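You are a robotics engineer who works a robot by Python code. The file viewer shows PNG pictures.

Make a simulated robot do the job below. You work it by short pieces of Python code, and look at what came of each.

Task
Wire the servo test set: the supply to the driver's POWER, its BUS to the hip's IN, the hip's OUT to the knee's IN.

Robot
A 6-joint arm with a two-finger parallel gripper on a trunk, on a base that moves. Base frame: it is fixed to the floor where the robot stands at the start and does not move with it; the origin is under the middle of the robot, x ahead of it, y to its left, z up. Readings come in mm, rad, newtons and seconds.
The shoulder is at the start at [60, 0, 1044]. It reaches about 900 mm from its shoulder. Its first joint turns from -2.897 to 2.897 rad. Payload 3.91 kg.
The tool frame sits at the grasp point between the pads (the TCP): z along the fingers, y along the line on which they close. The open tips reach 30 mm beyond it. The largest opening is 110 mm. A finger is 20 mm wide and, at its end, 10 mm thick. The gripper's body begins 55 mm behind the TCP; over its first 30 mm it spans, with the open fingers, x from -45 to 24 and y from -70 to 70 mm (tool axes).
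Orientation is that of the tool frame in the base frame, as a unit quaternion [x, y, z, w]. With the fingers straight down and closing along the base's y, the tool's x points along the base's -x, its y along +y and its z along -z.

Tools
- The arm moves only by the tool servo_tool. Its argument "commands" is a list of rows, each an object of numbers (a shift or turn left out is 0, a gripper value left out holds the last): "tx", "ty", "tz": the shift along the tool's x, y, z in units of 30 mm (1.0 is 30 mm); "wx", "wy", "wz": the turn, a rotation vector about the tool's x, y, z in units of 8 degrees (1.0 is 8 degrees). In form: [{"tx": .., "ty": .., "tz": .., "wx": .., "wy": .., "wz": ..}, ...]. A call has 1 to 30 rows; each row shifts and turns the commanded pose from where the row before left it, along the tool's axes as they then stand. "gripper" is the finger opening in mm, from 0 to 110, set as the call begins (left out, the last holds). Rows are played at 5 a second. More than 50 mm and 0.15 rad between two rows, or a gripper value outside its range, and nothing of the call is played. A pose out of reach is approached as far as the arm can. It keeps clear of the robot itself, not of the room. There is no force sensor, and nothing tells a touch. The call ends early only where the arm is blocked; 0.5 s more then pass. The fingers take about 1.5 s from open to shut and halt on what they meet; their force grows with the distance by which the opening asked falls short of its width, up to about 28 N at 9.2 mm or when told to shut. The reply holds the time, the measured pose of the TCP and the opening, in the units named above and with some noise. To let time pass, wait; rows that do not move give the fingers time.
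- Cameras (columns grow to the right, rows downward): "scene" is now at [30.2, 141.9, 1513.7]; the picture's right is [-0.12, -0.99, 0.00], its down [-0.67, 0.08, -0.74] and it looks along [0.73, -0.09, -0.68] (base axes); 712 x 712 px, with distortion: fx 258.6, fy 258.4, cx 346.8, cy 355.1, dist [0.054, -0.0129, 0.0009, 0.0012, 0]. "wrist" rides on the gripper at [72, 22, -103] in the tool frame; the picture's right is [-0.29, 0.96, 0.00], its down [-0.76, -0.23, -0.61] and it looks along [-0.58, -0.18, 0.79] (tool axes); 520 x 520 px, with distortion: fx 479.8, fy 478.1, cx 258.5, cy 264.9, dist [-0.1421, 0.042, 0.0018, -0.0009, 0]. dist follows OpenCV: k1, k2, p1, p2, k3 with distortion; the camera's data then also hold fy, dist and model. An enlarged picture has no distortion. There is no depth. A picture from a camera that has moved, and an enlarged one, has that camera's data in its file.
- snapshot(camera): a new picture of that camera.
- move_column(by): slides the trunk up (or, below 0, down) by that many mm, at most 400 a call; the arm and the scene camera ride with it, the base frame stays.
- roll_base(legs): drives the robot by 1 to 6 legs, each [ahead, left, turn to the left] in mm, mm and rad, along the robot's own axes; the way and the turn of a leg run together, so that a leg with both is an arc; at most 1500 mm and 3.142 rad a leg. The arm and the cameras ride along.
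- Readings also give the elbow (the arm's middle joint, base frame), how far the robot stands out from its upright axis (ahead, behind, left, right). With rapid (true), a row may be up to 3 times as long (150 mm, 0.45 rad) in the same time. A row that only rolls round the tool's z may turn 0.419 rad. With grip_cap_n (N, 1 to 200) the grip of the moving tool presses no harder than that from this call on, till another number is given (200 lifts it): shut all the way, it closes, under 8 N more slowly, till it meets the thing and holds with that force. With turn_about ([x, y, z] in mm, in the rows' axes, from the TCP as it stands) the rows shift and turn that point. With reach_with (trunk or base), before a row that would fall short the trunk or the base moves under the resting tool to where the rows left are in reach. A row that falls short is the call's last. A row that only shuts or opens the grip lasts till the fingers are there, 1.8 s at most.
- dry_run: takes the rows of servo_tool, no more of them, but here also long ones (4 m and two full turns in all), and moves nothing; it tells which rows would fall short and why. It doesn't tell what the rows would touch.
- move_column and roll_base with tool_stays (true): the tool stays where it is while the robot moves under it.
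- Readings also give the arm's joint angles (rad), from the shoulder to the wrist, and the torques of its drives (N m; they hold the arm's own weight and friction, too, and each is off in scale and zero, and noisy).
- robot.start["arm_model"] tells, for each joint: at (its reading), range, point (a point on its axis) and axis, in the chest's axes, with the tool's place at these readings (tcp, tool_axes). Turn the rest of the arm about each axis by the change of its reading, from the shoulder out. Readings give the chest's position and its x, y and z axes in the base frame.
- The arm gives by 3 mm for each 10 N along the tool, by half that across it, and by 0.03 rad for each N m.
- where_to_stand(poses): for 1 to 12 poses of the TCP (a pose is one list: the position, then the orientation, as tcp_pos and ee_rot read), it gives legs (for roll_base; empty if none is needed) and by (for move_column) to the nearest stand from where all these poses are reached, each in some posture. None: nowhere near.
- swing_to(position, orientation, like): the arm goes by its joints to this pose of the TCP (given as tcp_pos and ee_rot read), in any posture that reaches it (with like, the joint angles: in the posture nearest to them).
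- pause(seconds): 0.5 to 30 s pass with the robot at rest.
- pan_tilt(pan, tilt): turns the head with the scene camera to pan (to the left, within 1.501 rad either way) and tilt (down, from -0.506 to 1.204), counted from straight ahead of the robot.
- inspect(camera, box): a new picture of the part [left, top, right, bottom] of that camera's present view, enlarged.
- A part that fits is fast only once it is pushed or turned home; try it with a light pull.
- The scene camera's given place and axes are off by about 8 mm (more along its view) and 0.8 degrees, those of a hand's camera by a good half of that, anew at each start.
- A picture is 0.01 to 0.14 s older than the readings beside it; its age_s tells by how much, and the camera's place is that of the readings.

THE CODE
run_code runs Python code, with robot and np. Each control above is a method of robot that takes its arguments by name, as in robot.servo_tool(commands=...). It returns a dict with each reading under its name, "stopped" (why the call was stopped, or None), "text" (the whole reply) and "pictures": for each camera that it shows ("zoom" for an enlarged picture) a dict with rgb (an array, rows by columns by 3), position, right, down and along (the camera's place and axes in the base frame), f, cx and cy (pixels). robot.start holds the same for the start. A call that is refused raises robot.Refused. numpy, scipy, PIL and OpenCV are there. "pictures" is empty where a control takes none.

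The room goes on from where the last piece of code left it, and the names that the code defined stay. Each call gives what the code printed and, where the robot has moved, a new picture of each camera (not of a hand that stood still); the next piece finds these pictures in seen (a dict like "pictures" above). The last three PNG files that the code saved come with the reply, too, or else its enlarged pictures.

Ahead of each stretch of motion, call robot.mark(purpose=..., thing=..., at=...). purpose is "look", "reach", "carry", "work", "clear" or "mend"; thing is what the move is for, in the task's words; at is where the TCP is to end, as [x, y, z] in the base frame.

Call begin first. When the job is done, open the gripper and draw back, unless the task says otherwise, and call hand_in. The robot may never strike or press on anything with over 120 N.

Request:
begin()

```text
The code runs in /workdir/runs/start0.
time_s: 0.0
tcp_pos: [275.8, -204.0, 1165.2]
ee_rot: [0.001, 1.0, -0.001, 0.0]
gripper_width: 110.2
joint angles: [0.759, -0.019, 0.0, 1.613, 0.0, 1.55, -0.759]
joint torques: [-0.34, -5.95, 0.2, -7.95, 0.15, 0.05, 0.12]
elbow: [30.5, 26.8, 1409.3]
trunk travel left (down, up): [-484.0, 106.0]
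robot x, y, heading: [4.0, -4.4, -0.001]
stands out: [331.0, 296.0, 296.0, 296.0]
chest position: [-0.5, -0.8, 1044.8]
chest axes: [[1.0, 0.0, 0.0], [0.0, 1.0, -0.0002], [0.0, 0.0002, 1.0]]
head pan, tilt: [-0.122, 0.744]
at 0 s; pictures: scene, wrist
```

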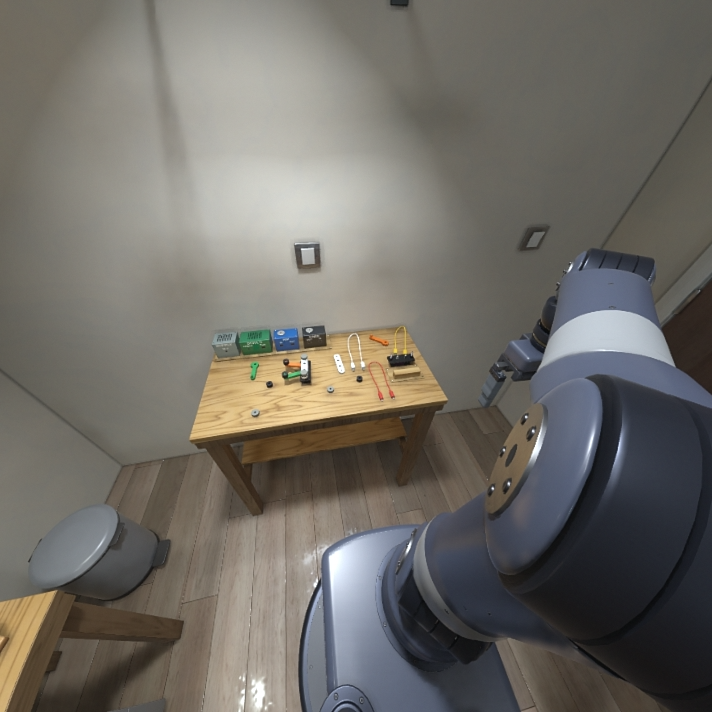

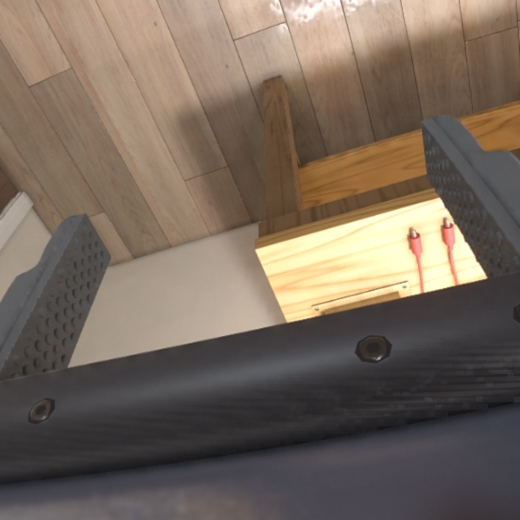

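```python
print(robot.start.keys())
print(robot.start['arm_model'])
print(robot.start['text'])
r=robot.inspect(camera='scene', box=[190,300,450,450])
z=r['pictures']['zoom']
print({k:(v if k!='rgb' else v.shape) for k,v in z.items()})
print(r['text'])
from PIL import Image
Image.fromarray(z['rgb']).save('a.png')
r=robot.inspect(camera='scene', box=[205,310,335,400])
Image.fromarray(r['pictures']['zoom']['rgb']).save('b.png')
r=robot.inspect(camera='scene', box=[325,310,435,410])
Image.fromarray(r['pictures']['zoom']['rgb']).save('c.png')
```

```text
dict_keys(['stopped', 'text', 'time_s', 'tcp_pos', 'ee_rot', 'gripper_width', 'joint angles', 'joint torques', 'elbow', 'trunk travel left (down, up)', 'robot x, y, heading', 'stands out', 'chest position', 'chest axes', 'head pan, tilt', 'pictures', 'arm_model'])
{'at': [0.75887, -0.0199, 0.0, 1.61216, -0.00017, 1.54933, -0.75887], 'range': [[-2.86234, 2.86234], [-1.46608, 2.05949], [0.0, 0.0], [0.03491, 2.6529], [-2.86234, 2.86234], [-2.00713, 2.00713], [-3.00197, 3.00197]], 'point': [[60.0, -0.2, -165.5], [60.0, -0.2, 0.2], [58.4, 1.3, 109.3], [33.0, 25.4, 363.5], [110.5, -48.2, 331.2], [276.3, -205.3, 326.2], [276.3, -205.3, 256.2]], 'axis': [[0.0, 0.0002, -1.0], [0.6881, 0.7256, 0.0001], [0.0, 0.0, 0.0], [0.6881, 0.7256, 0.0001], [0.7255, -0.6879, -0.0217], [0.6881, 0.7256, 0.0], [-0.0001, 0.0001, -1.0]], 'slides': [False, False, False, False, False, False, False], 'tcp': [276.3, -205.3, 121.2], 'tool_axes': [[-1.0, 0.0, 0.0001], [0.0, 1.0, 0.0001], [-0.0001, 0.0001, -1.0]]}
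time_s: 0.0
tcp_pos: [275.8, -204.0, 1165.2]
ee_rot: [0.001, 1.0, -0.001, 0.0]
gripper_width: 110.2
joint angles: [0.759, -0.019, 0.0, 1.613, 0.0, 1.55, -0.759]
joint torques: [-0.34, -5.95, 0.2, -7.95, 0.15, 0.05, 0.12]
elbow: [30.5, 26.8, 1409.3]
trunk travel left (down, up): [-484.0, 106.0]
robot x, y, heading: [4.0, -4.4, -0.001]
stands out: [331.0, 296.0, 296.0, 296.0]
chest position: [-0.5, -0.8, 1044.8]
chest axes: [[1.0, 0.0, 0.0], [0.0, 1.0, -0.0002], [0.0, 0.0002, 1.0]]
head pan, tilt: [-0.122, 0.744]
{'position': array([  30.2,  141.9, 1513.7]), 'right': array([-1.227e-01, -9.924e-01,  2.000e-04]), 'down': array([-0.6718,  0.0829, -0.7361]), 'along': array([ 0.7305, -0.0904, -0.6769]), 'f': 717.9, 'cx': 428.4, 'cy': 301.5, 'age_s': 0.033, 'rgb': (712, 712, 3)}
2.78 times; it has an f, cx and cy of its own
at 0 s; pictures: a.png, b.png, c.png
```

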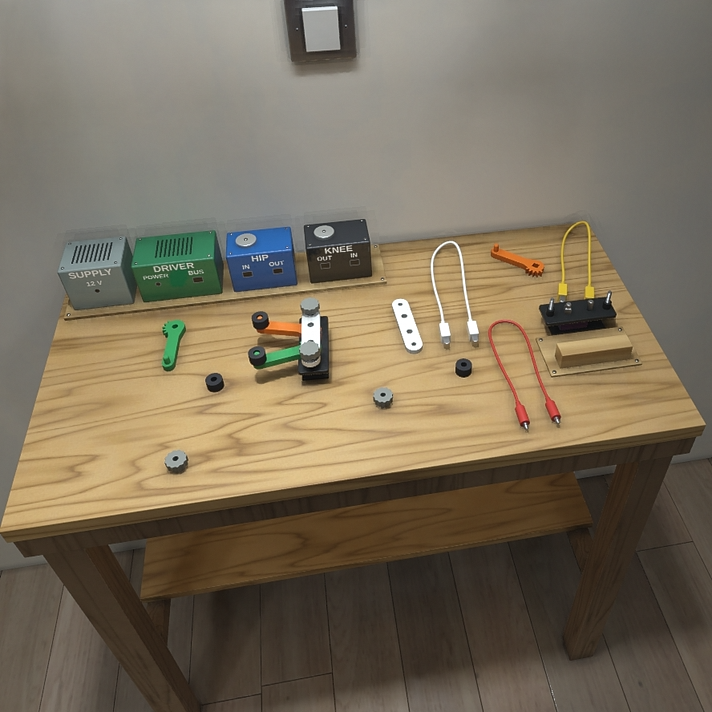

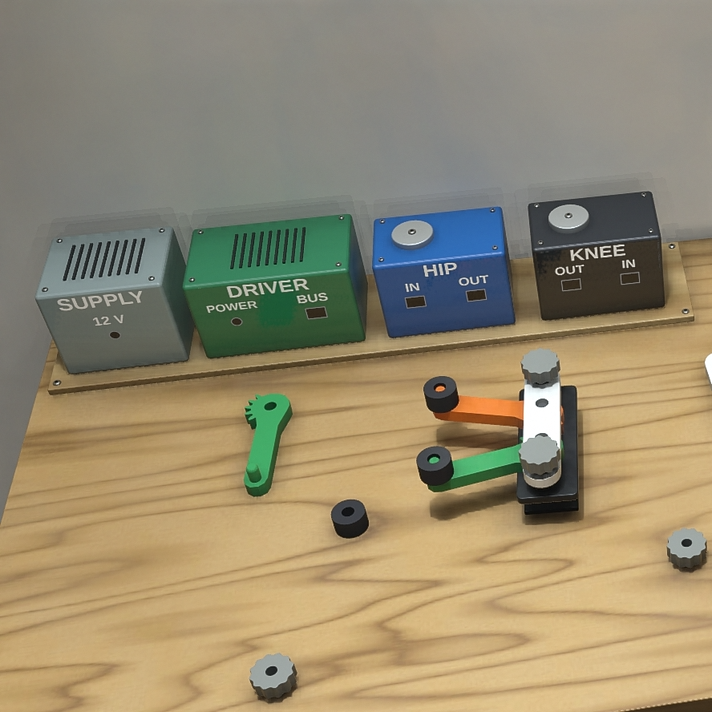

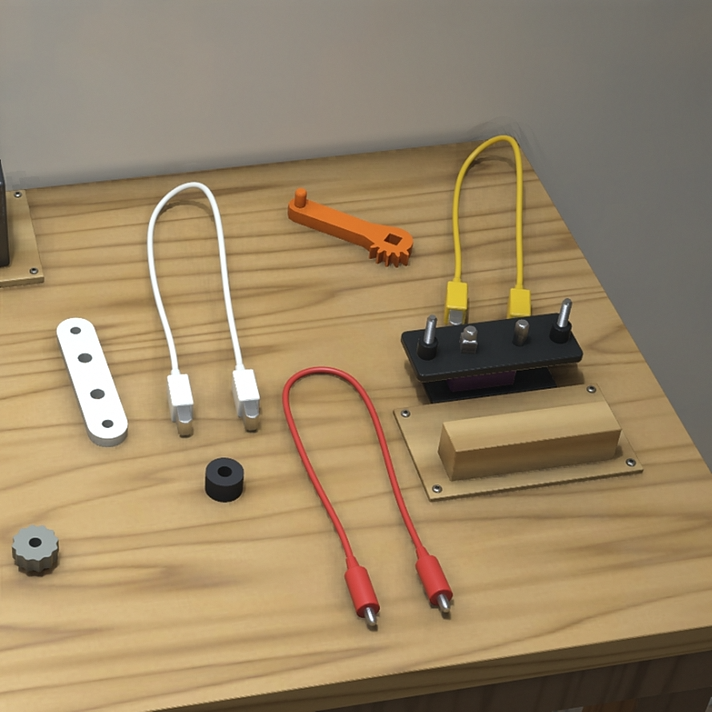

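```python
def zoom(cam, box, name):
    r=robot.inspect(camera=cam, box=box)
    z=r['pictures']['zoom']
    Image.fromarray(z['rgb']).save(name)
    return z
Z0={}
Z0['a']=zoom('scene',[210,320,275,370],'a.png')
Z0['b']=zoom('scene',[268,315,333,365],'b.png')
Z0['c']=zoom('scene',[340,350,400,410],'c.png')
for k,z in Z0.items(): print({k:(v if k!='rgb' else v.shape) for k,v in z.items()})
```

```text
{'position': array([  30.2,  141.9, 1513.7]), 'right': array([-1.227e-01, -9.924e-01,  2.000e-04]), 'down': array([-0.6718,  0.0829, -0.7361]), 'along': array([ 0.7305, -0.0904, -0.6769]), 'f': 2894.8, 'cx': 1512.9, 'cy': 468.7, 'age_s': 0.033, 'rgb': (712, 712, 3)}
{'position': array([  30.2,  141.9, 1513.7]), 'right': array([-1.227e-01, -9.924e-01,  2.000e-04]), 'down': array([-0.6718,  0.0829, -0.7361]), 'along': array([ 0.7305, -0.0904, -0.6769]), 'f': 2848.1, 'cx': 864.0, 'cy': 522.2, 'age_s': 0.033, 'rgb': (712, 712, 3)}
{'position': array([  30.2,  141.9, 1513.7]), 'right': array([-1.227e-01, -9.924e-01,  2.000e-04]), 'down': array([-0.6718,  0.0829, -0.7361]), 'along': array([ 0.7305, -0.0904, -0.6769]), 'f': 3073.4, 'cx': 81.5, 'cy': 61.0, 'age_s': 0.033, 'rgb': (712, 712, 3)}
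at 0 s; pictures: a.png, b.png, c.png
```

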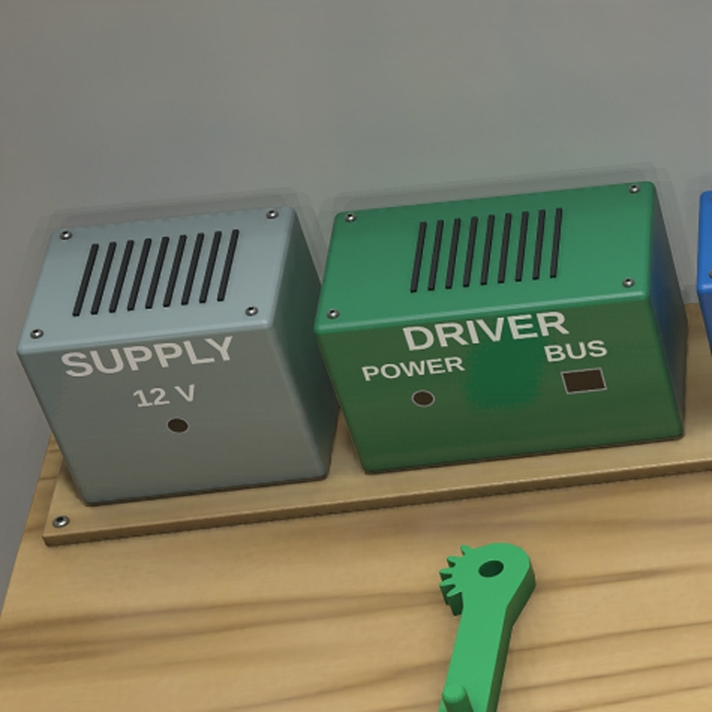

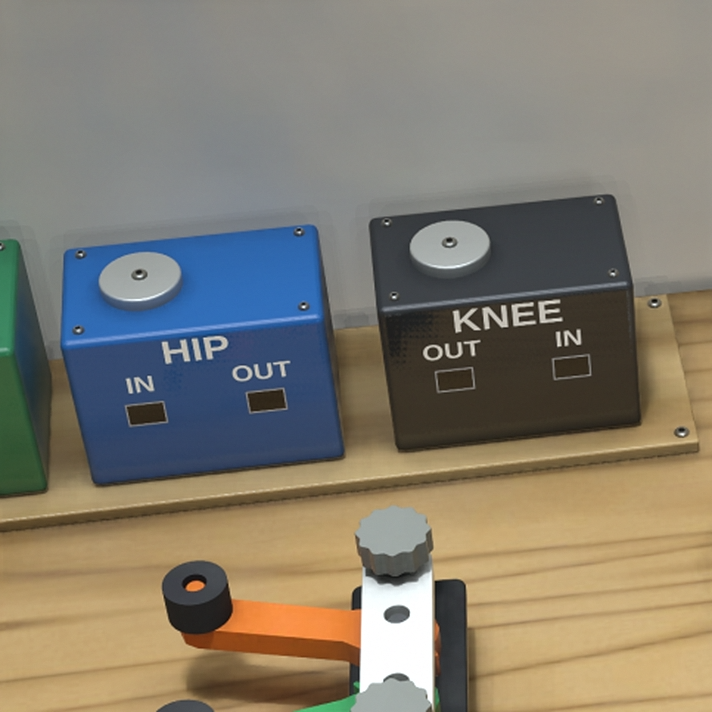

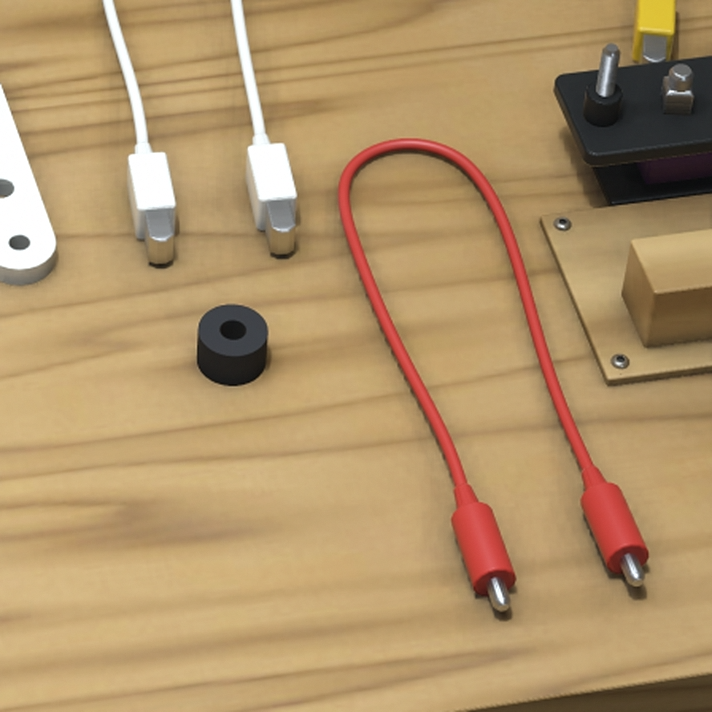

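```python
import cv2
from scipy.spatial.transform import Rotation as Rot
np.set_printoptions(precision=4, suppress=True)
P0=robot.start['pictures']
for k,z in P0.items(): print(k,{k:(v if k!='rgb' else v.shape) for k,v in z.items()})
def ray(p,u,v):
    f=p['f']; fy=p.get('fy',f)
    if p.get('dist') is not None:
        K=np.array([[f,0,p['cx']],[0,fy,p['cy']],[0,0,1.]])
        x,y=cv2.undistortPointsIter(np.array([[[u,v]]],float),K,np.array(p['dist'],float),None,None,(3,100,1e-9))[0,0]
    else:
        x,y=(u-p['cx'])/f,(v-p['cy'])/fy
    d=x*np.array(p['right'])+y*np.array(p['down'])+np.array(p['along'])
    return np.array(p['position'],float),d/np.linalg.norm(d)
def onz(p,u,v,z):
    o,d=ray(p,u,v); return o+d*(z-o[2])/d[2]
def tri(obs):
    A=np.zeros((3,3));b=np.zeros(3);rs=[]
    for p,u,v in obs:
        o,d=ray(p,u,v);M=np.eye(3)-np.outer(d,d);A+=M;b+=M@o;rs.append((o,M))
    X=np.linalg.solve(A,b)
    return X,[round(float(np.linalg.norm(M@(X-o))),2) for o,M in rs]
def proj(p,X):
    X=np.array(X,float)-np.array(p['position'])
    x,y,z=X@np.array(p['right']),X@np.array(p['down']),X@np.array(p['along'])
    x/=z;y/=z
    if p.get('dist') is not None:
        k1,k2,p1,p2,k3=p['dist'];r2=x*x+y*y;s=1+k1*r2+k2*r2**2+k3*r2**3
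        x,y=x*s+2*p1*x*y+p2*(r2+2*x*x),y*s+p1*(r2+2*y*y)+2*p2*x*y
    return np.array([p['cx']+p['f']*x,p['cy']+p.get('fy',p['f'])*y])
Z0['w']=zoom('wrist',[380,190,490,300],'a.png')
Z0['w2']=zoom('wrist',[240,200,380,340],'b.png')
Z0['d']=zoom('scene',[385,355,455,425],'c.png')
```

```text
scene {'position': array([  30.2,  141.9, 1513.7]), 'right': array([-0.1227, -0.9924,  0.0002]), 'down': array([-0.6718,  0.0829, -0.7361]), 'along': array([ 0.7305, -0.0904, -0.6769]), 'f': 258.6, 'cx': 346.8, 'cy': 355.1, 'fy': 258.4, 'dist': array([ 0.054 , -0.0129,  0.0009,  0.0012,  0.    ]), 'model': 'radial', 'age_s': 0.033, 'rgb': (712, 712, 3)}
wrist {'position': array([ 204.7, -184.7, 1267. ]), 'right': array([ 0.2889,  0.9574, -0.0006]), 'down': array([ 0.7605, -0.2292,  0.6075]), 'along': array([ 0.5815, -0.176 , -0.7943]), 'f': 479.8, 'cx': 258.5, 'cy': 264.9, 'fy': 478.1, 'dist': array([-0.1421,  0.042 ,  0.0018, -0.0009,  0.    ]), 'model': 'radial', 'age_s': 0.052, 'rgb': (520, 520, 3)}
at 0 s; pictures: a.png, b.png, c.png
```

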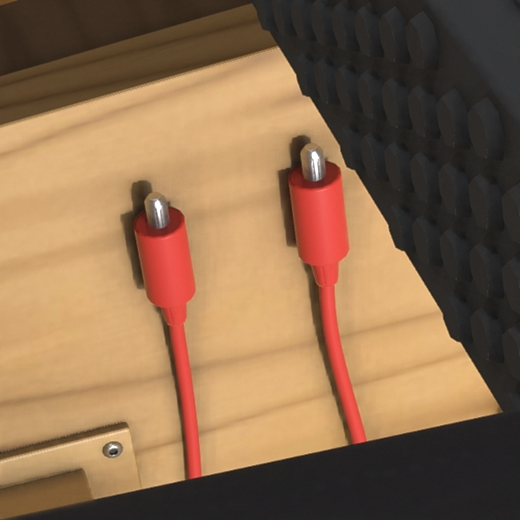

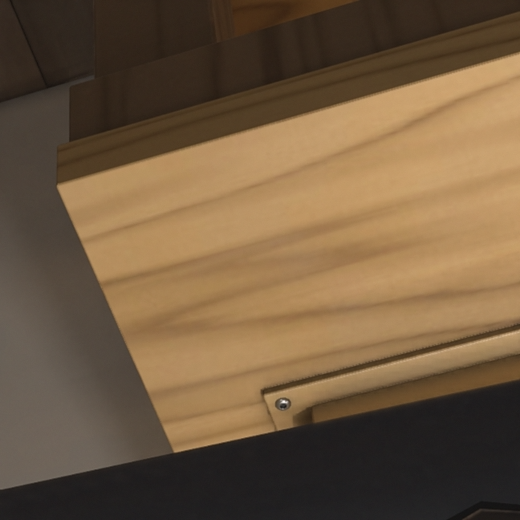

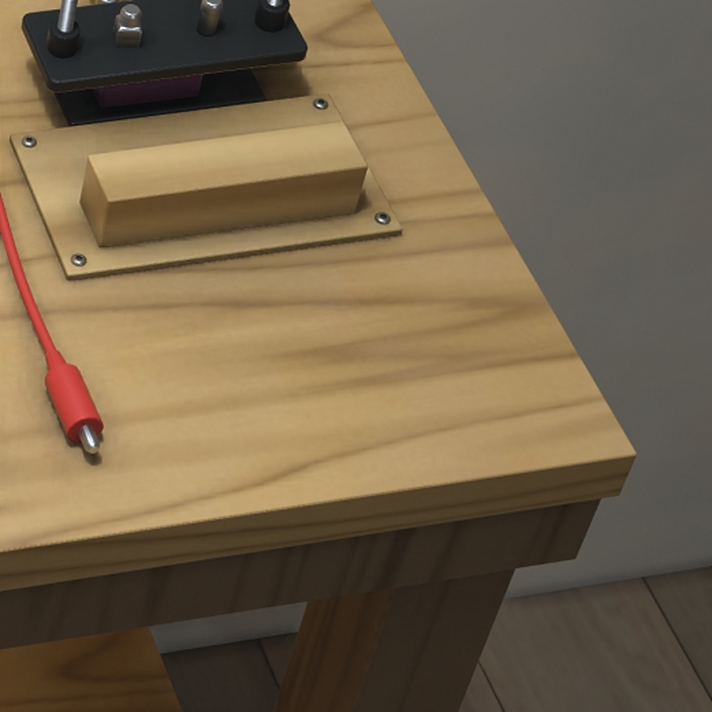

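```python
print('corner',tri([(Z0['w2'],57,185),(Z0['d'],636,456)]))
print('screwR',tri([(Z0['w2'],282,404),(Z0['d'],382,218)]))
print('screwL',tri([(Z0['w'],113,449),(Z0['d'],78,260)]))
print('redR tip',tri([(Z0['w'],156,195),(Z0['c'],637,584)]))
print('redL tip',tri([(Z0['w'],312,145),(Z0['c'],504,609)]))
Z0['all']=zoom('scene',[180,300,460,460],'a.png')
```

```text
corner (array([ 568.572 , -297.8825,  742.6428]), [5.08, 5.08])
screwR (array([ 689.4401, -241.868 ,  750.2259]), [2.59, 2.59])
screwL (array([ 669.1008, -113.044 ,  765.9755]), [2.55, 2.55])
redR tip (array([572.0452, -92.6232, 775.7195]), [3.74, 3.74])
redL tip (array([566.5199, -50.7126, 777.5255]), [3.75, 3.75])
at 0 s; pictures: a.png
```

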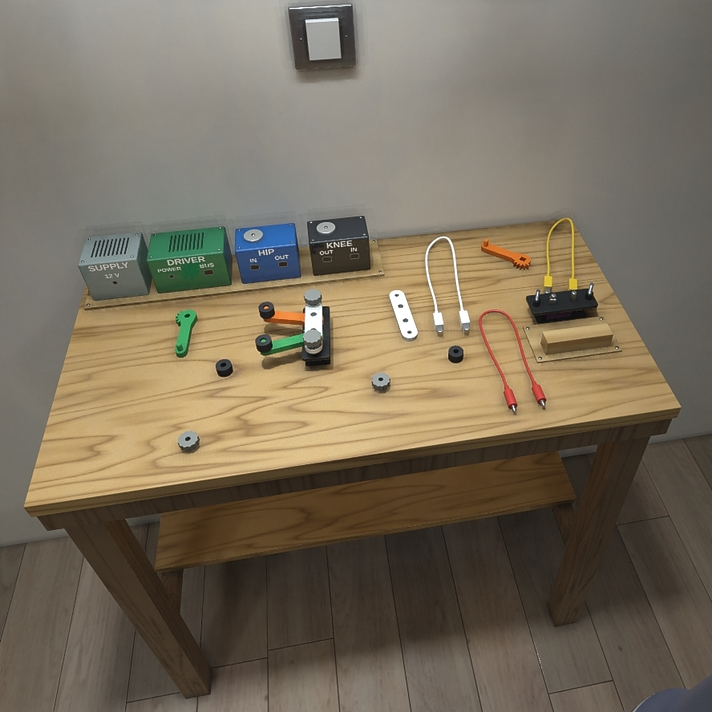

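```python
A=Z0['all']
for zt in (750,765):
  print('zt',zt)
  for n,(u,v) in dict(FL=(24,509),FR=(681,408),BR=(573,218),boardFL=(85,307),boardFR=(384,273),boardBR=(377,239),supFL=(107,299),supFR=(149,293),
    redL=(510,397),redR=(539,392),redTop=(497,312),whL=(439,320),whR=(464,318),whTop=(443,238),yeL=(548,282),yeR=(572,284),yeTop=(563,219),
    gear=(186,333),sp1=(224,369),nut1=(188,443),nut2=(381,384),sp2=(456,355),bar=(403,315),asmF=(318,365)).items():
    print(n,onz(A,u,v,zt).round(0))
print('foot',onz(A,553,626,0),onz(A,578,620,0), onz(A,188,698,0), onz(A,211,694,0))
print('wall',onz(A,0,547,0),onz(A,712,432,0))
```

```text
zt 750
FL [519. 584. 750.]
FR [ 569. -295.  750.]
BR [1029. -272.  750.]
boardFL [888. 598. 750.]
boardFR [913. 101. 750.]
boardBR [1010.  106.  750.]
supFL [903. 566. 750.]
supFR [910. 499. 750.]
redL [618. -57. 750.]
redR [ 622. -101.  750.]
redTop [793. -75. 750.]
whL [786.  22. 750.]
whR [786. -19. 750.]
whTop [998. -15. 750.]
yeL [ 855. -177.  750.]
yeR [ 845. -216.  750.]
yeTop [1029. -252.  750.]
gear [806. 424. 750.]
sp1 [723. 357. 750.]
nut1 [594. 393. 750.]
nut2 [665. 126. 750.]
sp2 [708.   7. 750.]
bar [805.  79. 750.]
asmF [713. 217. 750.]
zt 765
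FL [510. 575. 765.]
FR [ 558. -286.  765.]
BR [1010. -264.  765.]
boardFL [871. 589. 765.]
boardFR [896. 102. 765.]
boardBR [991. 107. 765.]
supFL [886. 558. 765.]
supFR [893. 492. 765.]
redL [606. -54. 765.]
redR [610. -97. 765.]
redTop [778. -70. 765.]
whL [771.  25. 765.]
whR [771. -15. 765.]
whTop [979. -12. 765.]
yeL [ 839. -170.  765.]
yeR [ 829. -209.  765.]
yeTop [1009. -245.  765.]
gear [791. 419. 765.]
sp1 [709. 353. 765.]
nut1 [583. 388. 765.]
nut2 [652. 126. 765.]
sp2 [695.  10. 765.]
bar [790.  80. 765.]
asmF [700. 216. 765.]
foot [ 568.2437 -209.1482    0.    ] [ 573.7808 -266.666     0.    ] [522.9664 558.301    0.    ] [524.6372 513.0537   0.    ]
wall [ 903.3694 1042.7253   -0.    ] [1009.291  -774.1355    0.    ]
at 0 s; pictures: none, as the robot has not moved
```

```python
zt=755
a=Z0['a'];b=Z0['b']
zb=zt+8
p1=onz(a,88,505,zb);p2=onz(b,640,426,zb)
print(p1,p2,onz(a,329,479,zb),onz(a,367,473,zb),onz(a,684,437,zb),onz(b,95,486,zb),onz(b,344,458,zb),onz(b,398,451,zb))
t=(p1-p2);t/=np.linalg.norm(t);n=np.array([t[1],-t[0],0]);print(n,np.degrees(np.arctan2(n[1],n[0])))
def onplane(p,u,v,P,n):
    o,d=ray(p,u,v);return o+d*((P-o)@n)/(d@n)
for nm,p,u,v in [('sup',a,178,425),('pow',a,423,398),('bus',a,585,381),('hin',b,146,413),('hout',b,267,401),('kout',b,454,379),('kin',b,572,367),('top',a,272,326),('topK',b,634,284),
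   ('b1',a,563,372),('b2',a,603,368),('b3',a,606,389),('b4',a,567,394)]:
    print(nm,onplane(p,u,v,p1,n).round(1))
for z in (150,200,250,300): print('shelf',z,onz(A,157,570,z).round(),onz(A,575,499,z).round())
AM=robot.start['arm_model']
q0=np.array(AM['at']);PT=np.array(AM['point']);AX=np.array(AM['axis']);RG=np.array(AM['range'])
def fk(q):
    R=np.eye(3);t=np.zeros(3);pts=[]
    for i in range(7):
        pts.append(R@PT[i]+t)
        if i==2: continue
        Ri=Rot.from_rotvec(AX[i]/np.linalg.norm(AX[i])*(q[i]-q0[i])).as_matrix()
        t=t+R@(PT[i]-Ri@PT[i]);R=R@Ri
    return R@np.array(AM['tcp'])+t,R@np.array(AM['tool_axes']).T,pts
print(fk(q0))
print(np.linalg.norm(PT[3]-PT[1]),np.linalg.norm(PT[5]-PT[3]))
```

```text
[886.1852 578.5239 763.    ] [908.45   124.4592 763.    ] [889.9148 490.6961 763.    ] [891.6109 476.8695 763.    ] [897.7246 358.3427 763.    ] [898.4871 340.3693 763.    ] [903.3388 242.9889 763.    ] [904.9728 221.5855 763.    ]
[0.9988 0.049  0.    ] 2.807215922628496
sup [888.3 535.8 797. ]
pow [892.6 447.7 797.1]
bus [895.5 388.5 796.8]
hin [899.1 314.8 797.6]
hout [901.4 268.5 797. ]
kout [904.9 195.9 797.8]
kin [907.2 149.6 797.4]
top [890.5 490.7 838.4]
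topK [908.5 122.9 835.2]
b1 [895.2 395.4 802.3]
b2 [895.9 380.8 802.1]
b3 [895.8 381.8 791.8]
b4 [895.1 396.3 791.4]
shelf 150 [724. 613. 150.] [ 777. -296.  150.]
shelf 200 [699. 596. 200.] [ 749. -280.  200.]
shelf 250 [674. 578. 250.] [ 722. -264.  250.]
shelf 300 [648. 561. 300.] [ 694. -248.  300.]
(array([ 276.3, -205.3,  121.2]), array([[-1.    ,  0.    , -0.0001],
       [ 0.    ,  1.    ,  0.0001],
       [ 0.0001,  0.0001, -1.    ]]), [array([  60. ,   -0.2, -165.5]), array([60. , -0.2,  0.2]), array([ 58.4,   1.3, 109.3]), array([ 33. ,  25.4, 363.5]), array([110.5, -48.2, 331.2]), array([ 276.3, -205.3,  326.2]), array([ 276.3, -205.3,  256.2])])
365.20028751357796 337.3554060631014
at 0 s; pictures: none, as the robot has not moved
```

```python
S=P0['scene']
for z in (250,400,600,750,870):
    print(z,onz(S,325,553,z).round(),onz(S,370,530,z).round(),onz(S,415,524,z).round(),onz(S,301,660,z).round())
def Rdown(yaw,pitch=0):
    # tool x = -(cos yaw, sin yaw): 'yaw' is the direction in which a held plug points; pitch>0 tilts fingers toward the plug tip
    f=np.array([np.cos(yaw),np.sin(yaw),0]);z=np.array([0,0,-1.])
    x=-f;y=np.cross(z,x)
    R=np.c_[x,y,z]
    return R@Rot.from_rotvec([0,-pitch,0]).as_matrix()
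def quat(R): return Rot.from_matrix(R).as_quat()
print(Rdown(0,0.3))
poses=[list(map(float,p))+list(map(float,quat(Rdown(y)))) for p,y in [((618,-57,787),np.pi),((786,22,787),np.pi),((855,-177,787),np.pi+0.05),((865,535,820),0.05),((885,150,820),0.05)]]
print(robot.where_to_stand(poses=poses)['text'])
zoom('scene',[280,490,540,712],'a.png');
```

```text
250 [278. 197. 250.] [329.   9. 250.] [ 329. -181.  250.] [ 28. 286. 250.]
400 [249. 190. 400.] [294.  25. 400.] [ 293. -142.  400.] [ 28. 269. 400.]
600 [209. 182. 600.] [247.  46. 600.] [246. -91. 600.] [ 28. 246. 600.]
750 [180. 175. 750.] [211.  62. 750.] [210. -53. 750.] [ 29. 229. 750.]
870 [156. 170. 870.] [183.  74. 870.] [182. -22. 870.] [ 29. 215. 870.]
[[-0.9553  0.      0.2955]
 [ 0.      1.      0.    ]
 [-0.2955  0.     -0.9553]]
legs: [[450.0, 150.0, 0.0]]
by: 100.0
at 0 s; pictures: scene, wrist, a.png
```

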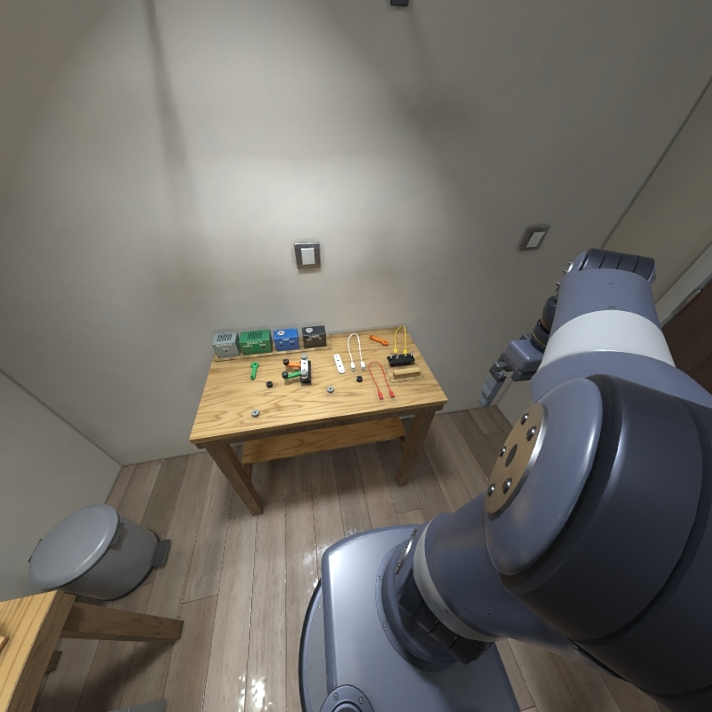

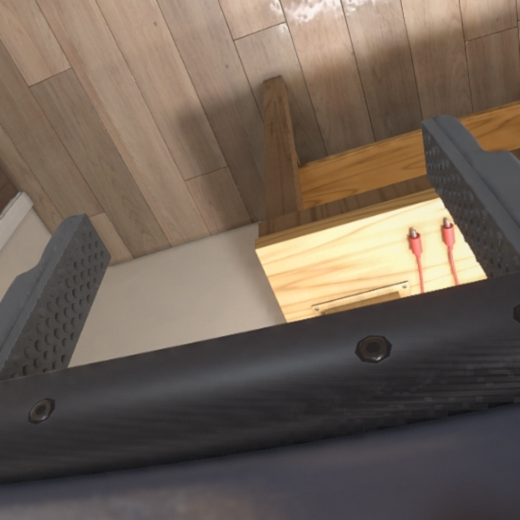

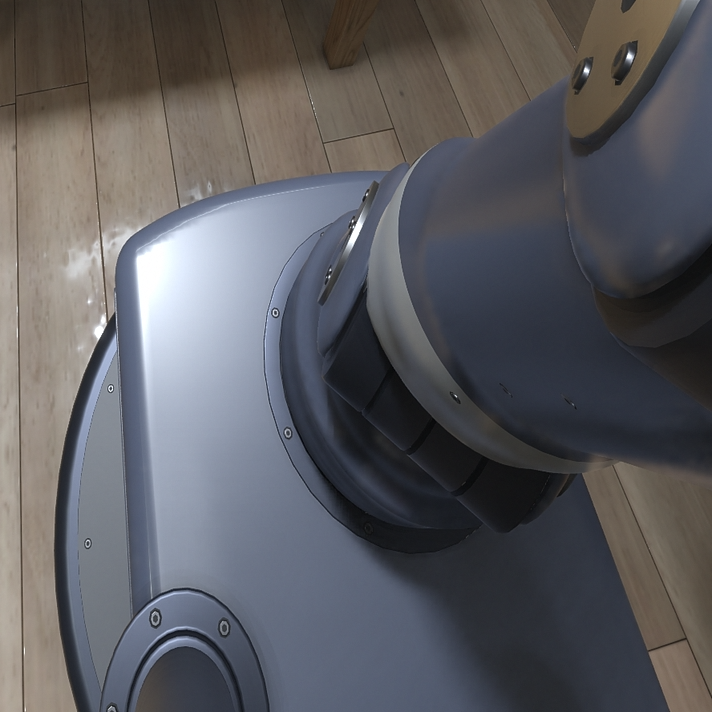

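```python
from scipy.optimize import least_squares
IDX=[0,1,3,4,5,6]
def ik(p,R,chest,hd,qs):
    C=Rot.from_euler('z',hd).as_matrix()
    pl=C.T@(np.array(p,float)-chest);Rl=C.T@R
    def f(x):
        q=np.zeros(7);q[IDX]=x
        t,Rr,_=fk(q)
        return np.r_[t-pl,200*Rot.from_matrix(Rr.T@Rl).as_rotvec()]
    s=least_squares(f,np.clip(np.array(qs)[IDX],RG[IDX,0]+1e-3,RG[IDX,1]-1e-3),bounds=(RG[IDX,0],RG[IDX,1]))
    q=np.zeros(7);q[IDX]=s.x
    return q,np.linalg.norm(s.fun)
for base in [(300,180),(310,160)]:
  print(base)
  ch=np.array([base[0],base[1],1044.8])
  for nm,p,y in [('redL',(618,-57,787),np.pi),('redR',(622,-101,787),np.pi),('whL',(786,22,787),np.pi),('whR',(786,-19,787),np.pi),('yeL',(855,-177,787),np.pi+0.05),('yeR',(845,-216,787),np.pi+0.05),('sup',(865,535,820),0.05),('kin',(885,150,820),0.05),('high',(700,400,1200),0.05),('highY',(780,-100,1180),np.pi)]:
    out=[]
    for s7 in (-2.5,2.5):
        q,e=ik(p,Rdown(y),ch,0.05,[0,0.5,0,1.2,0,1.4,s7]);out.append((q.round(2),round(e,1)))
    print(nm,out)
```

```text
(300, 180)
redL [(array([ 0.72,  0.84,  0.  ,  2.04, -0.81,  0.16, -3.  ]), np.float64(41.3)), (array([ 0.8 ,  0.83,  0.  ,  1.91, -0.  ,  0.4 ,  2.39]), np.float64(0.0))]
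redR [(array([ 0.8 ,  0.87,  0.  ,  1.96, -0.88,  0.17, -3.  ]), np.float64(51.3)), (array([ 0.88,  0.87,  0.  ,  1.8 , -0.  ,  0.48,  2.32]), np.float64(0.0))]
whL [(array([ 0.31,  0.94,  0.  ,  1.64, -0.37,  0.51, -3.  ]), np.float64(44.0)), (array([ 0.41,  0.95,  0.  ,  1.55, -0.  ,  0.64,  2.78]), np.float64(0.0))]
whR [(array([ 0.39,  0.96,  0.  ,  1.61, -0.44,  0.49, -3.  ]), np.float64(52.4)), (array([ 0.49,  0.98,  0.  ,  1.49, -0.  ,  0.67,  2.7 ]), np.float64(0.0))]
yeL [(array([ 0.55,  1.14,  0.  ,  1.24, -0.63,  0.55, -3.  ]), np.float64(97.8)), (array([ 0.68,  1.25,  0.  ,  0.84, -0.  ,  1.04,  2.46]), np.float64(0.0))]
yeR [(array([ 0.61,  1.15,  0.  ,  1.23, -0.69,  0.51, -3.  ]), np.float64(105.9)), (array([ 0.74,  1.3 ,  0.  ,  0.74, -0.  ,  1.1 ,  2.4 ]), np.float64(0.0))]
sup [(array([-0.56,  1.21,  0.  ,  0.83, -0.  ,  1.1 ,  0.56]), np.float64(0.0)), (array([-0.56,  1.21,  0.  ,  0.83, -0.  ,  1.1 ,  0.56]), np.float64(0.0))]
kin [(array([ 0.11,  1.  ,  0.  ,  1.28, -0.  ,  0.86, -0.11]), np.float64(0.0)), (array([ 0.11,  1.  ,  0.  ,  1.28, -0.  ,  0.86, -0.11]), np.float64(0.0))]
high [(array([-0.52,  0.26,  0.  ,  1.21, -0.  ,  1.66,  0.52]), np.float64(0.0)), (array([-0.52,  0.26,  0.  ,  1.21, -0.  ,  1.66,  0.52]), np.float64(0.0))]
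highY [(array([ 0.45,  0.45,  0.  ,  1.1 , -0.26,  1.48, -3.  ]), np.float64(128.8)), (array([ 0.64,  0.56,  0.  ,  0.87, -0.  ,  1.71,  2.55]), np.float64(0.0))]
(310, 160)
redL [(array([ 0.71,  0.83,  0.  ,  2.08, -0.79,  0.14, -3.  ]), np.float64(35.7)), (array([ 0.78,  0.81,  0.  ,  1.98, -0.  ,  0.35,  2.42]), np.float64(0.0))]
redR [(array([ 0.78,  0.85,  0.  ,  2.01, -0.87,  0.15, -3.  ]), np.float64(45.6)), (array([ 0.86,  0.84,  0.  ,  1.87, -0.  ,  0.43,  2.33]), np.float64(0.0))]
whL [(array([ 0.29,  0.92,  0.  ,  1.68, -0.35,  0.49, -3.  ]), np.float64(39.2)), (array([ 0.38,  0.93,  0.  ,  1.61, -0.  ,  0.6 ,  2.82]), np.float64(0.0))]
whR [(array([ 0.36,  0.94,  0.  ,  1.66, -0.42,  0.48, -3.  ]), np.float64(47.4)), (array([ 0.46,  0.95,  0.  ,  1.55, -0.  ,  0.63,  2.73]), np.float64(0.0))]
yeL [(array([ 0.53,  1.11,  0.  ,  1.3 , -0.62,  0.54, -3.  ]), np.float64(92.0)), (array([ 0.66,  1.21,  0.  ,  0.95, -0.  ,  0.98,  2.48]), np.float64(0.0))]
yeR [(array([ 0.6 ,  1.12,  0.  ,  1.29, -0.68,  0.5 , -3.  ]), np.float64(99.9)), (array([ 0.72,  1.24,  0.  ,  0.87, -0.  ,  1.03,  2.42]), np.float64(0.0))]
sup [(array([-0.59,  1.22,  0.  ,  0.81, -0.  ,  1.12,  0.59]), np.float64(0.0)), (array([-0.59,  1.22,  0.  ,  0.81, -0.  ,  1.12,  0.59]), np.float64(0.0))]
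kin [(array([ 0.07,  0.98,  0.  ,  1.32, -0.  ,  0.84, -0.07]), np.float64(0.0)), (array([ 0.07,  0.98,  0.  ,  1.32, -0.  ,  0.84, -0.07]), np.float64(0.0))]
high [(array([-0.57,  0.27,  0.  ,  1.2 , -0.  ,  1.66,  0.57]), np.float64(0.0)), (array([-0.57,  0.27,  0.  ,  1.2 , -0.  ,  1.66,  0.57]), np.float64(0.0))]
highY [(array([ 0.42,  0.41,  0.  ,  1.16, -0.26,  1.48, -3.  ]), np.float64(123.0)), (array([ 0.62,  0.5 ,  0.  ,  0.96, -0.  ,  1.68,  2.57]), np.float64(0.0))]
at 0 s; pictures: none, as the robot has not moved
```

```python
robot.mark(purpose='reach',thing='red power lead',at=[586,-10,1165])
r=robot.roll_base(legs=[[300,175,0.05]])
print(r['text'])
```

```text
time_s: 2.4
tcp_pos: [577.6, -8.0, 1165.3]
ee_rot: [-0.022, 1.0, 0.0, -0.001]
gripper_width: 110.2
joint angles: [0.759, -0.019, 0.0, 1.613, 0.0, 1.55, -0.759]
joint torques: [-0.28, -6.17, 0.25, -7.92, 0.15, 0.01, 0.07]
elbow: [324.9, 209.5, 1405.7]
trunk travel left (down, up): [-484.0, 106.0]
robot x, y, heading: [291.0, 185.3, 0.047]
stands out: [331.0, 296.0, 296.0, 296.0]
chest position: [292.7, 182.7, 1043.9]
chest axes: [[0.9989, 0.0458, 0.0002], [-0.0458, 0.9989, -0.0001], [-0.0002, 0.0001, 1.0]]
head pan, tilt: [-0.122, 0.744]
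at 2 s; pictures: scene, wrist
```

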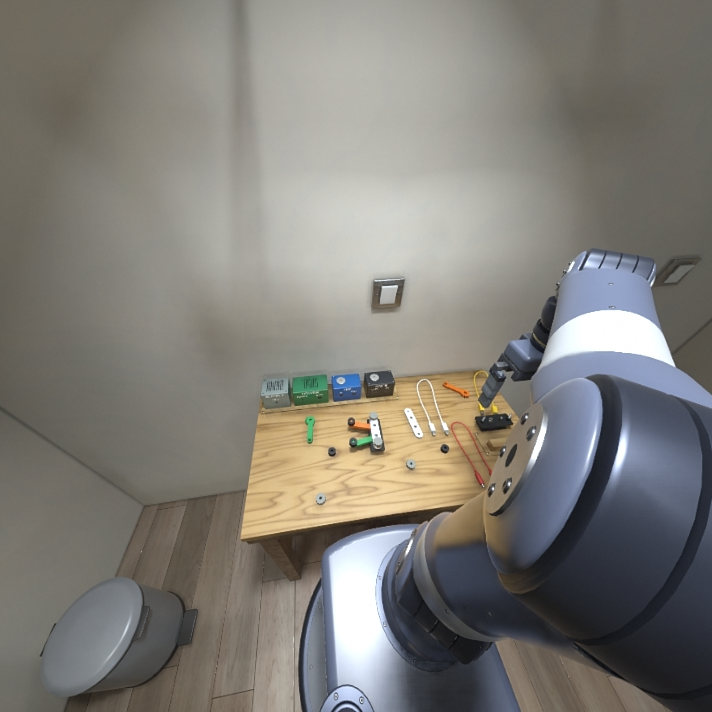

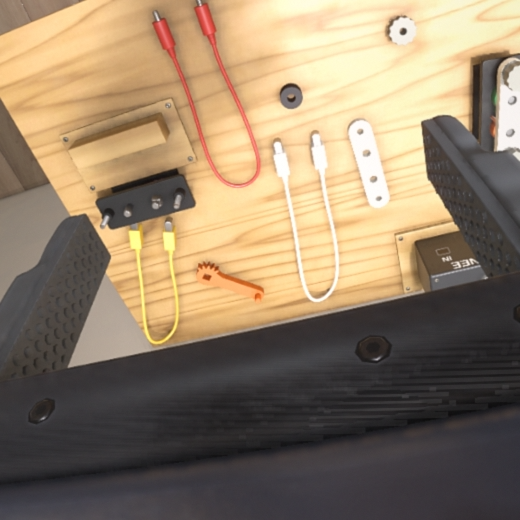

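```python
P1=dict(seen); R1=r
Z1={}
Z1['wh']=zoom('wrist',[255,115,345,205],'a.png')
Z1['ye']=zoom('wrist',[110,190,200,280],'b.png')
Z1['kn']=zoom('wrist',[390,210,490,310],'c.png')
```

```text
at 2 s; pictures: a.png, b.png, c.png
```

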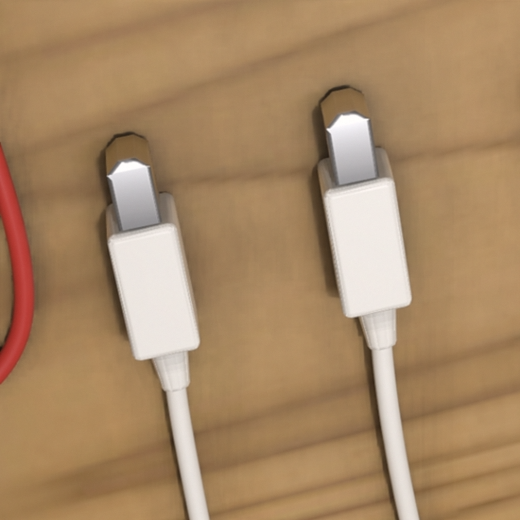

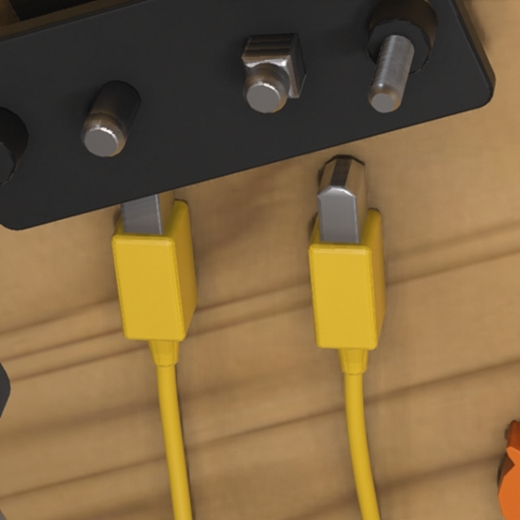

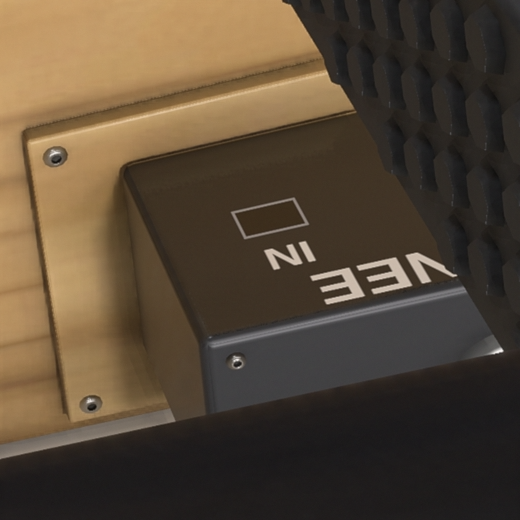

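```python
Z1['swh']=zoom('scene',[418,408,462,452],'a.png')
Z1['sbx']=zoom('scene',[328,362,402,412],'b.png')
Z1['sbx2']=zoom('scene',[258,365,332,415],'c.png')
for k in Z1: print(k,Z1[k]['f'],Z1[k]['position'])
```

```text
wh 2674.7 [ 505.     8.5 1267.4]
ye 2698.3 [ 505.     8.5 1267.4]
kn 2326.8 [ 505.     8.5 1267.4]
swh 4131.0 [ 316.3  326.1 1513.7]
sbx 2494.8 [ 316.3  326.1 1513.7]
sbx2 2503.0 [ 316.3  326.1 1513.7]
at 2 s; pictures: a.png, b.png, c.png
```

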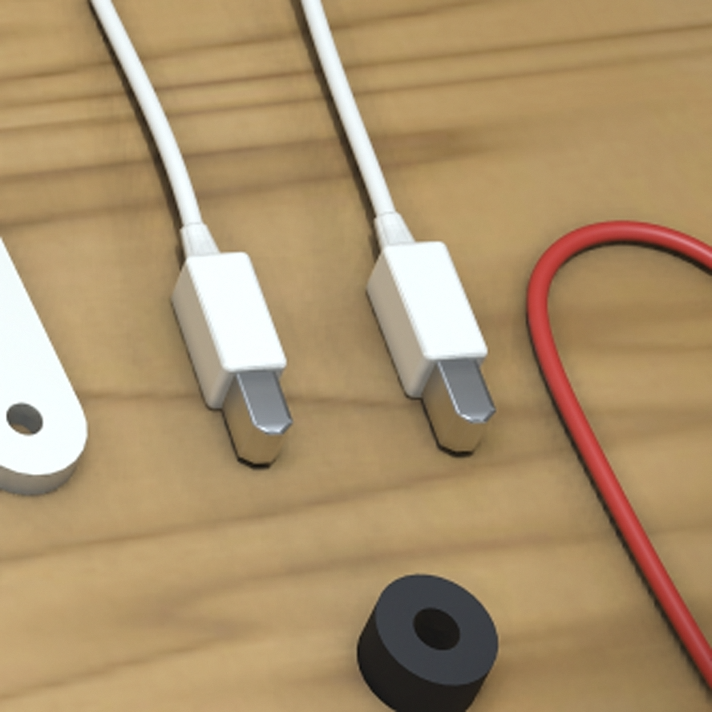

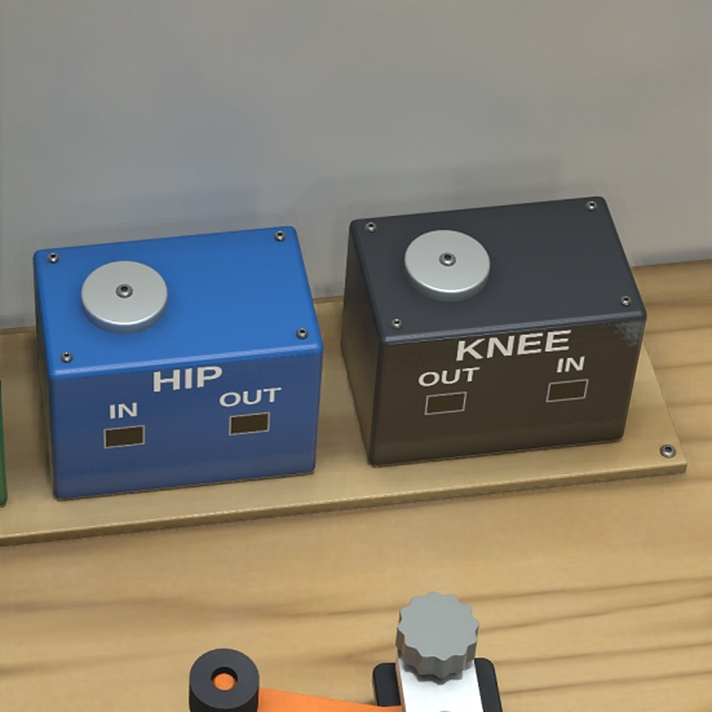

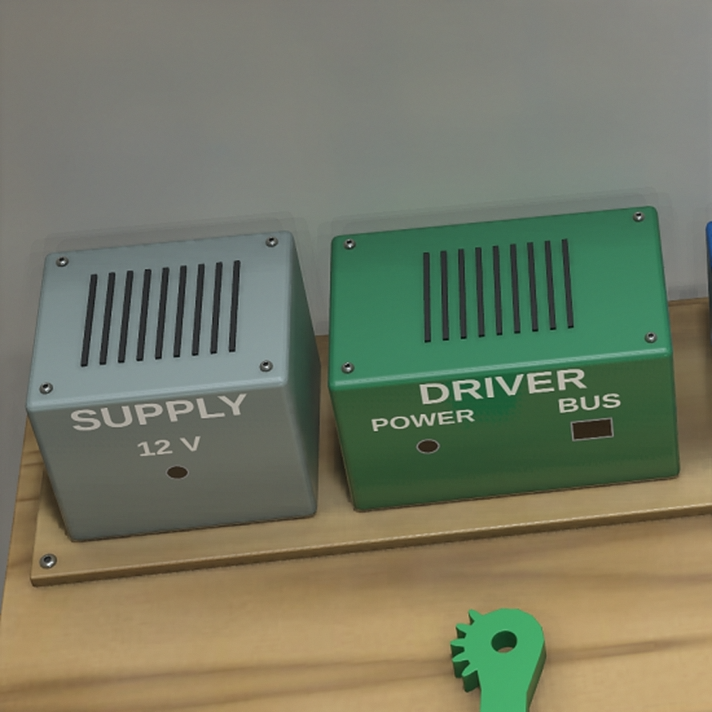

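```python
for i in range(5):
    s=robot.snapshot(camera='wrist')
    p=s['pictures']['wrist']
    print([k for k in s.keys()] if i==0 else '',p['position'],p['right'],p['along'],s.get('tcp_pos'),s.get('ee_rot'))
print(s['text'])
d=robot.dry_run(commands=[{'tz':0.1}]);print(d.keys());print(d['text'])
Z1['red']=zoom('wrist',[135,0,235,100],'a.png')
Z1['plate']=zoom('wrist',[50,85,210,245],'b.png')
Z1['splate']=zoom('scene',[440,410,520,490],'c.png')
```

```text
['stopped', 'text', 'taken', 'pictures'] [ 505.     8.5 1267.4] [0.2469 0.969  0.0009] [ 0.5901 -0.1496 -0.7934] None None
 [ 505.     8.5 1267.4] [0.2469 0.969  0.0009] [ 0.5901 -0.1496 -0.7934] None None
 [ 505.     8.5 1267.4] [0.2469 0.969  0.0009] [ 0.5901 -0.1496 -0.7934] None None
 [ 505.     8.5 1267.4] [0.2469 0.969  0.0009] [ 0.5901 -0.1496 -0.7934] None None
 [ 505.     8.5 1267.4] [0.2469 0.969  0.0009] [ 0.5901 -0.1496 -0.7934] None None
taken
dict_keys(['stopped', 'text', 'every row is in reach', 'pictures'])
every row is in reach
at 2 s; pictures: scene, wrist, a.png, b.png, c.png
```

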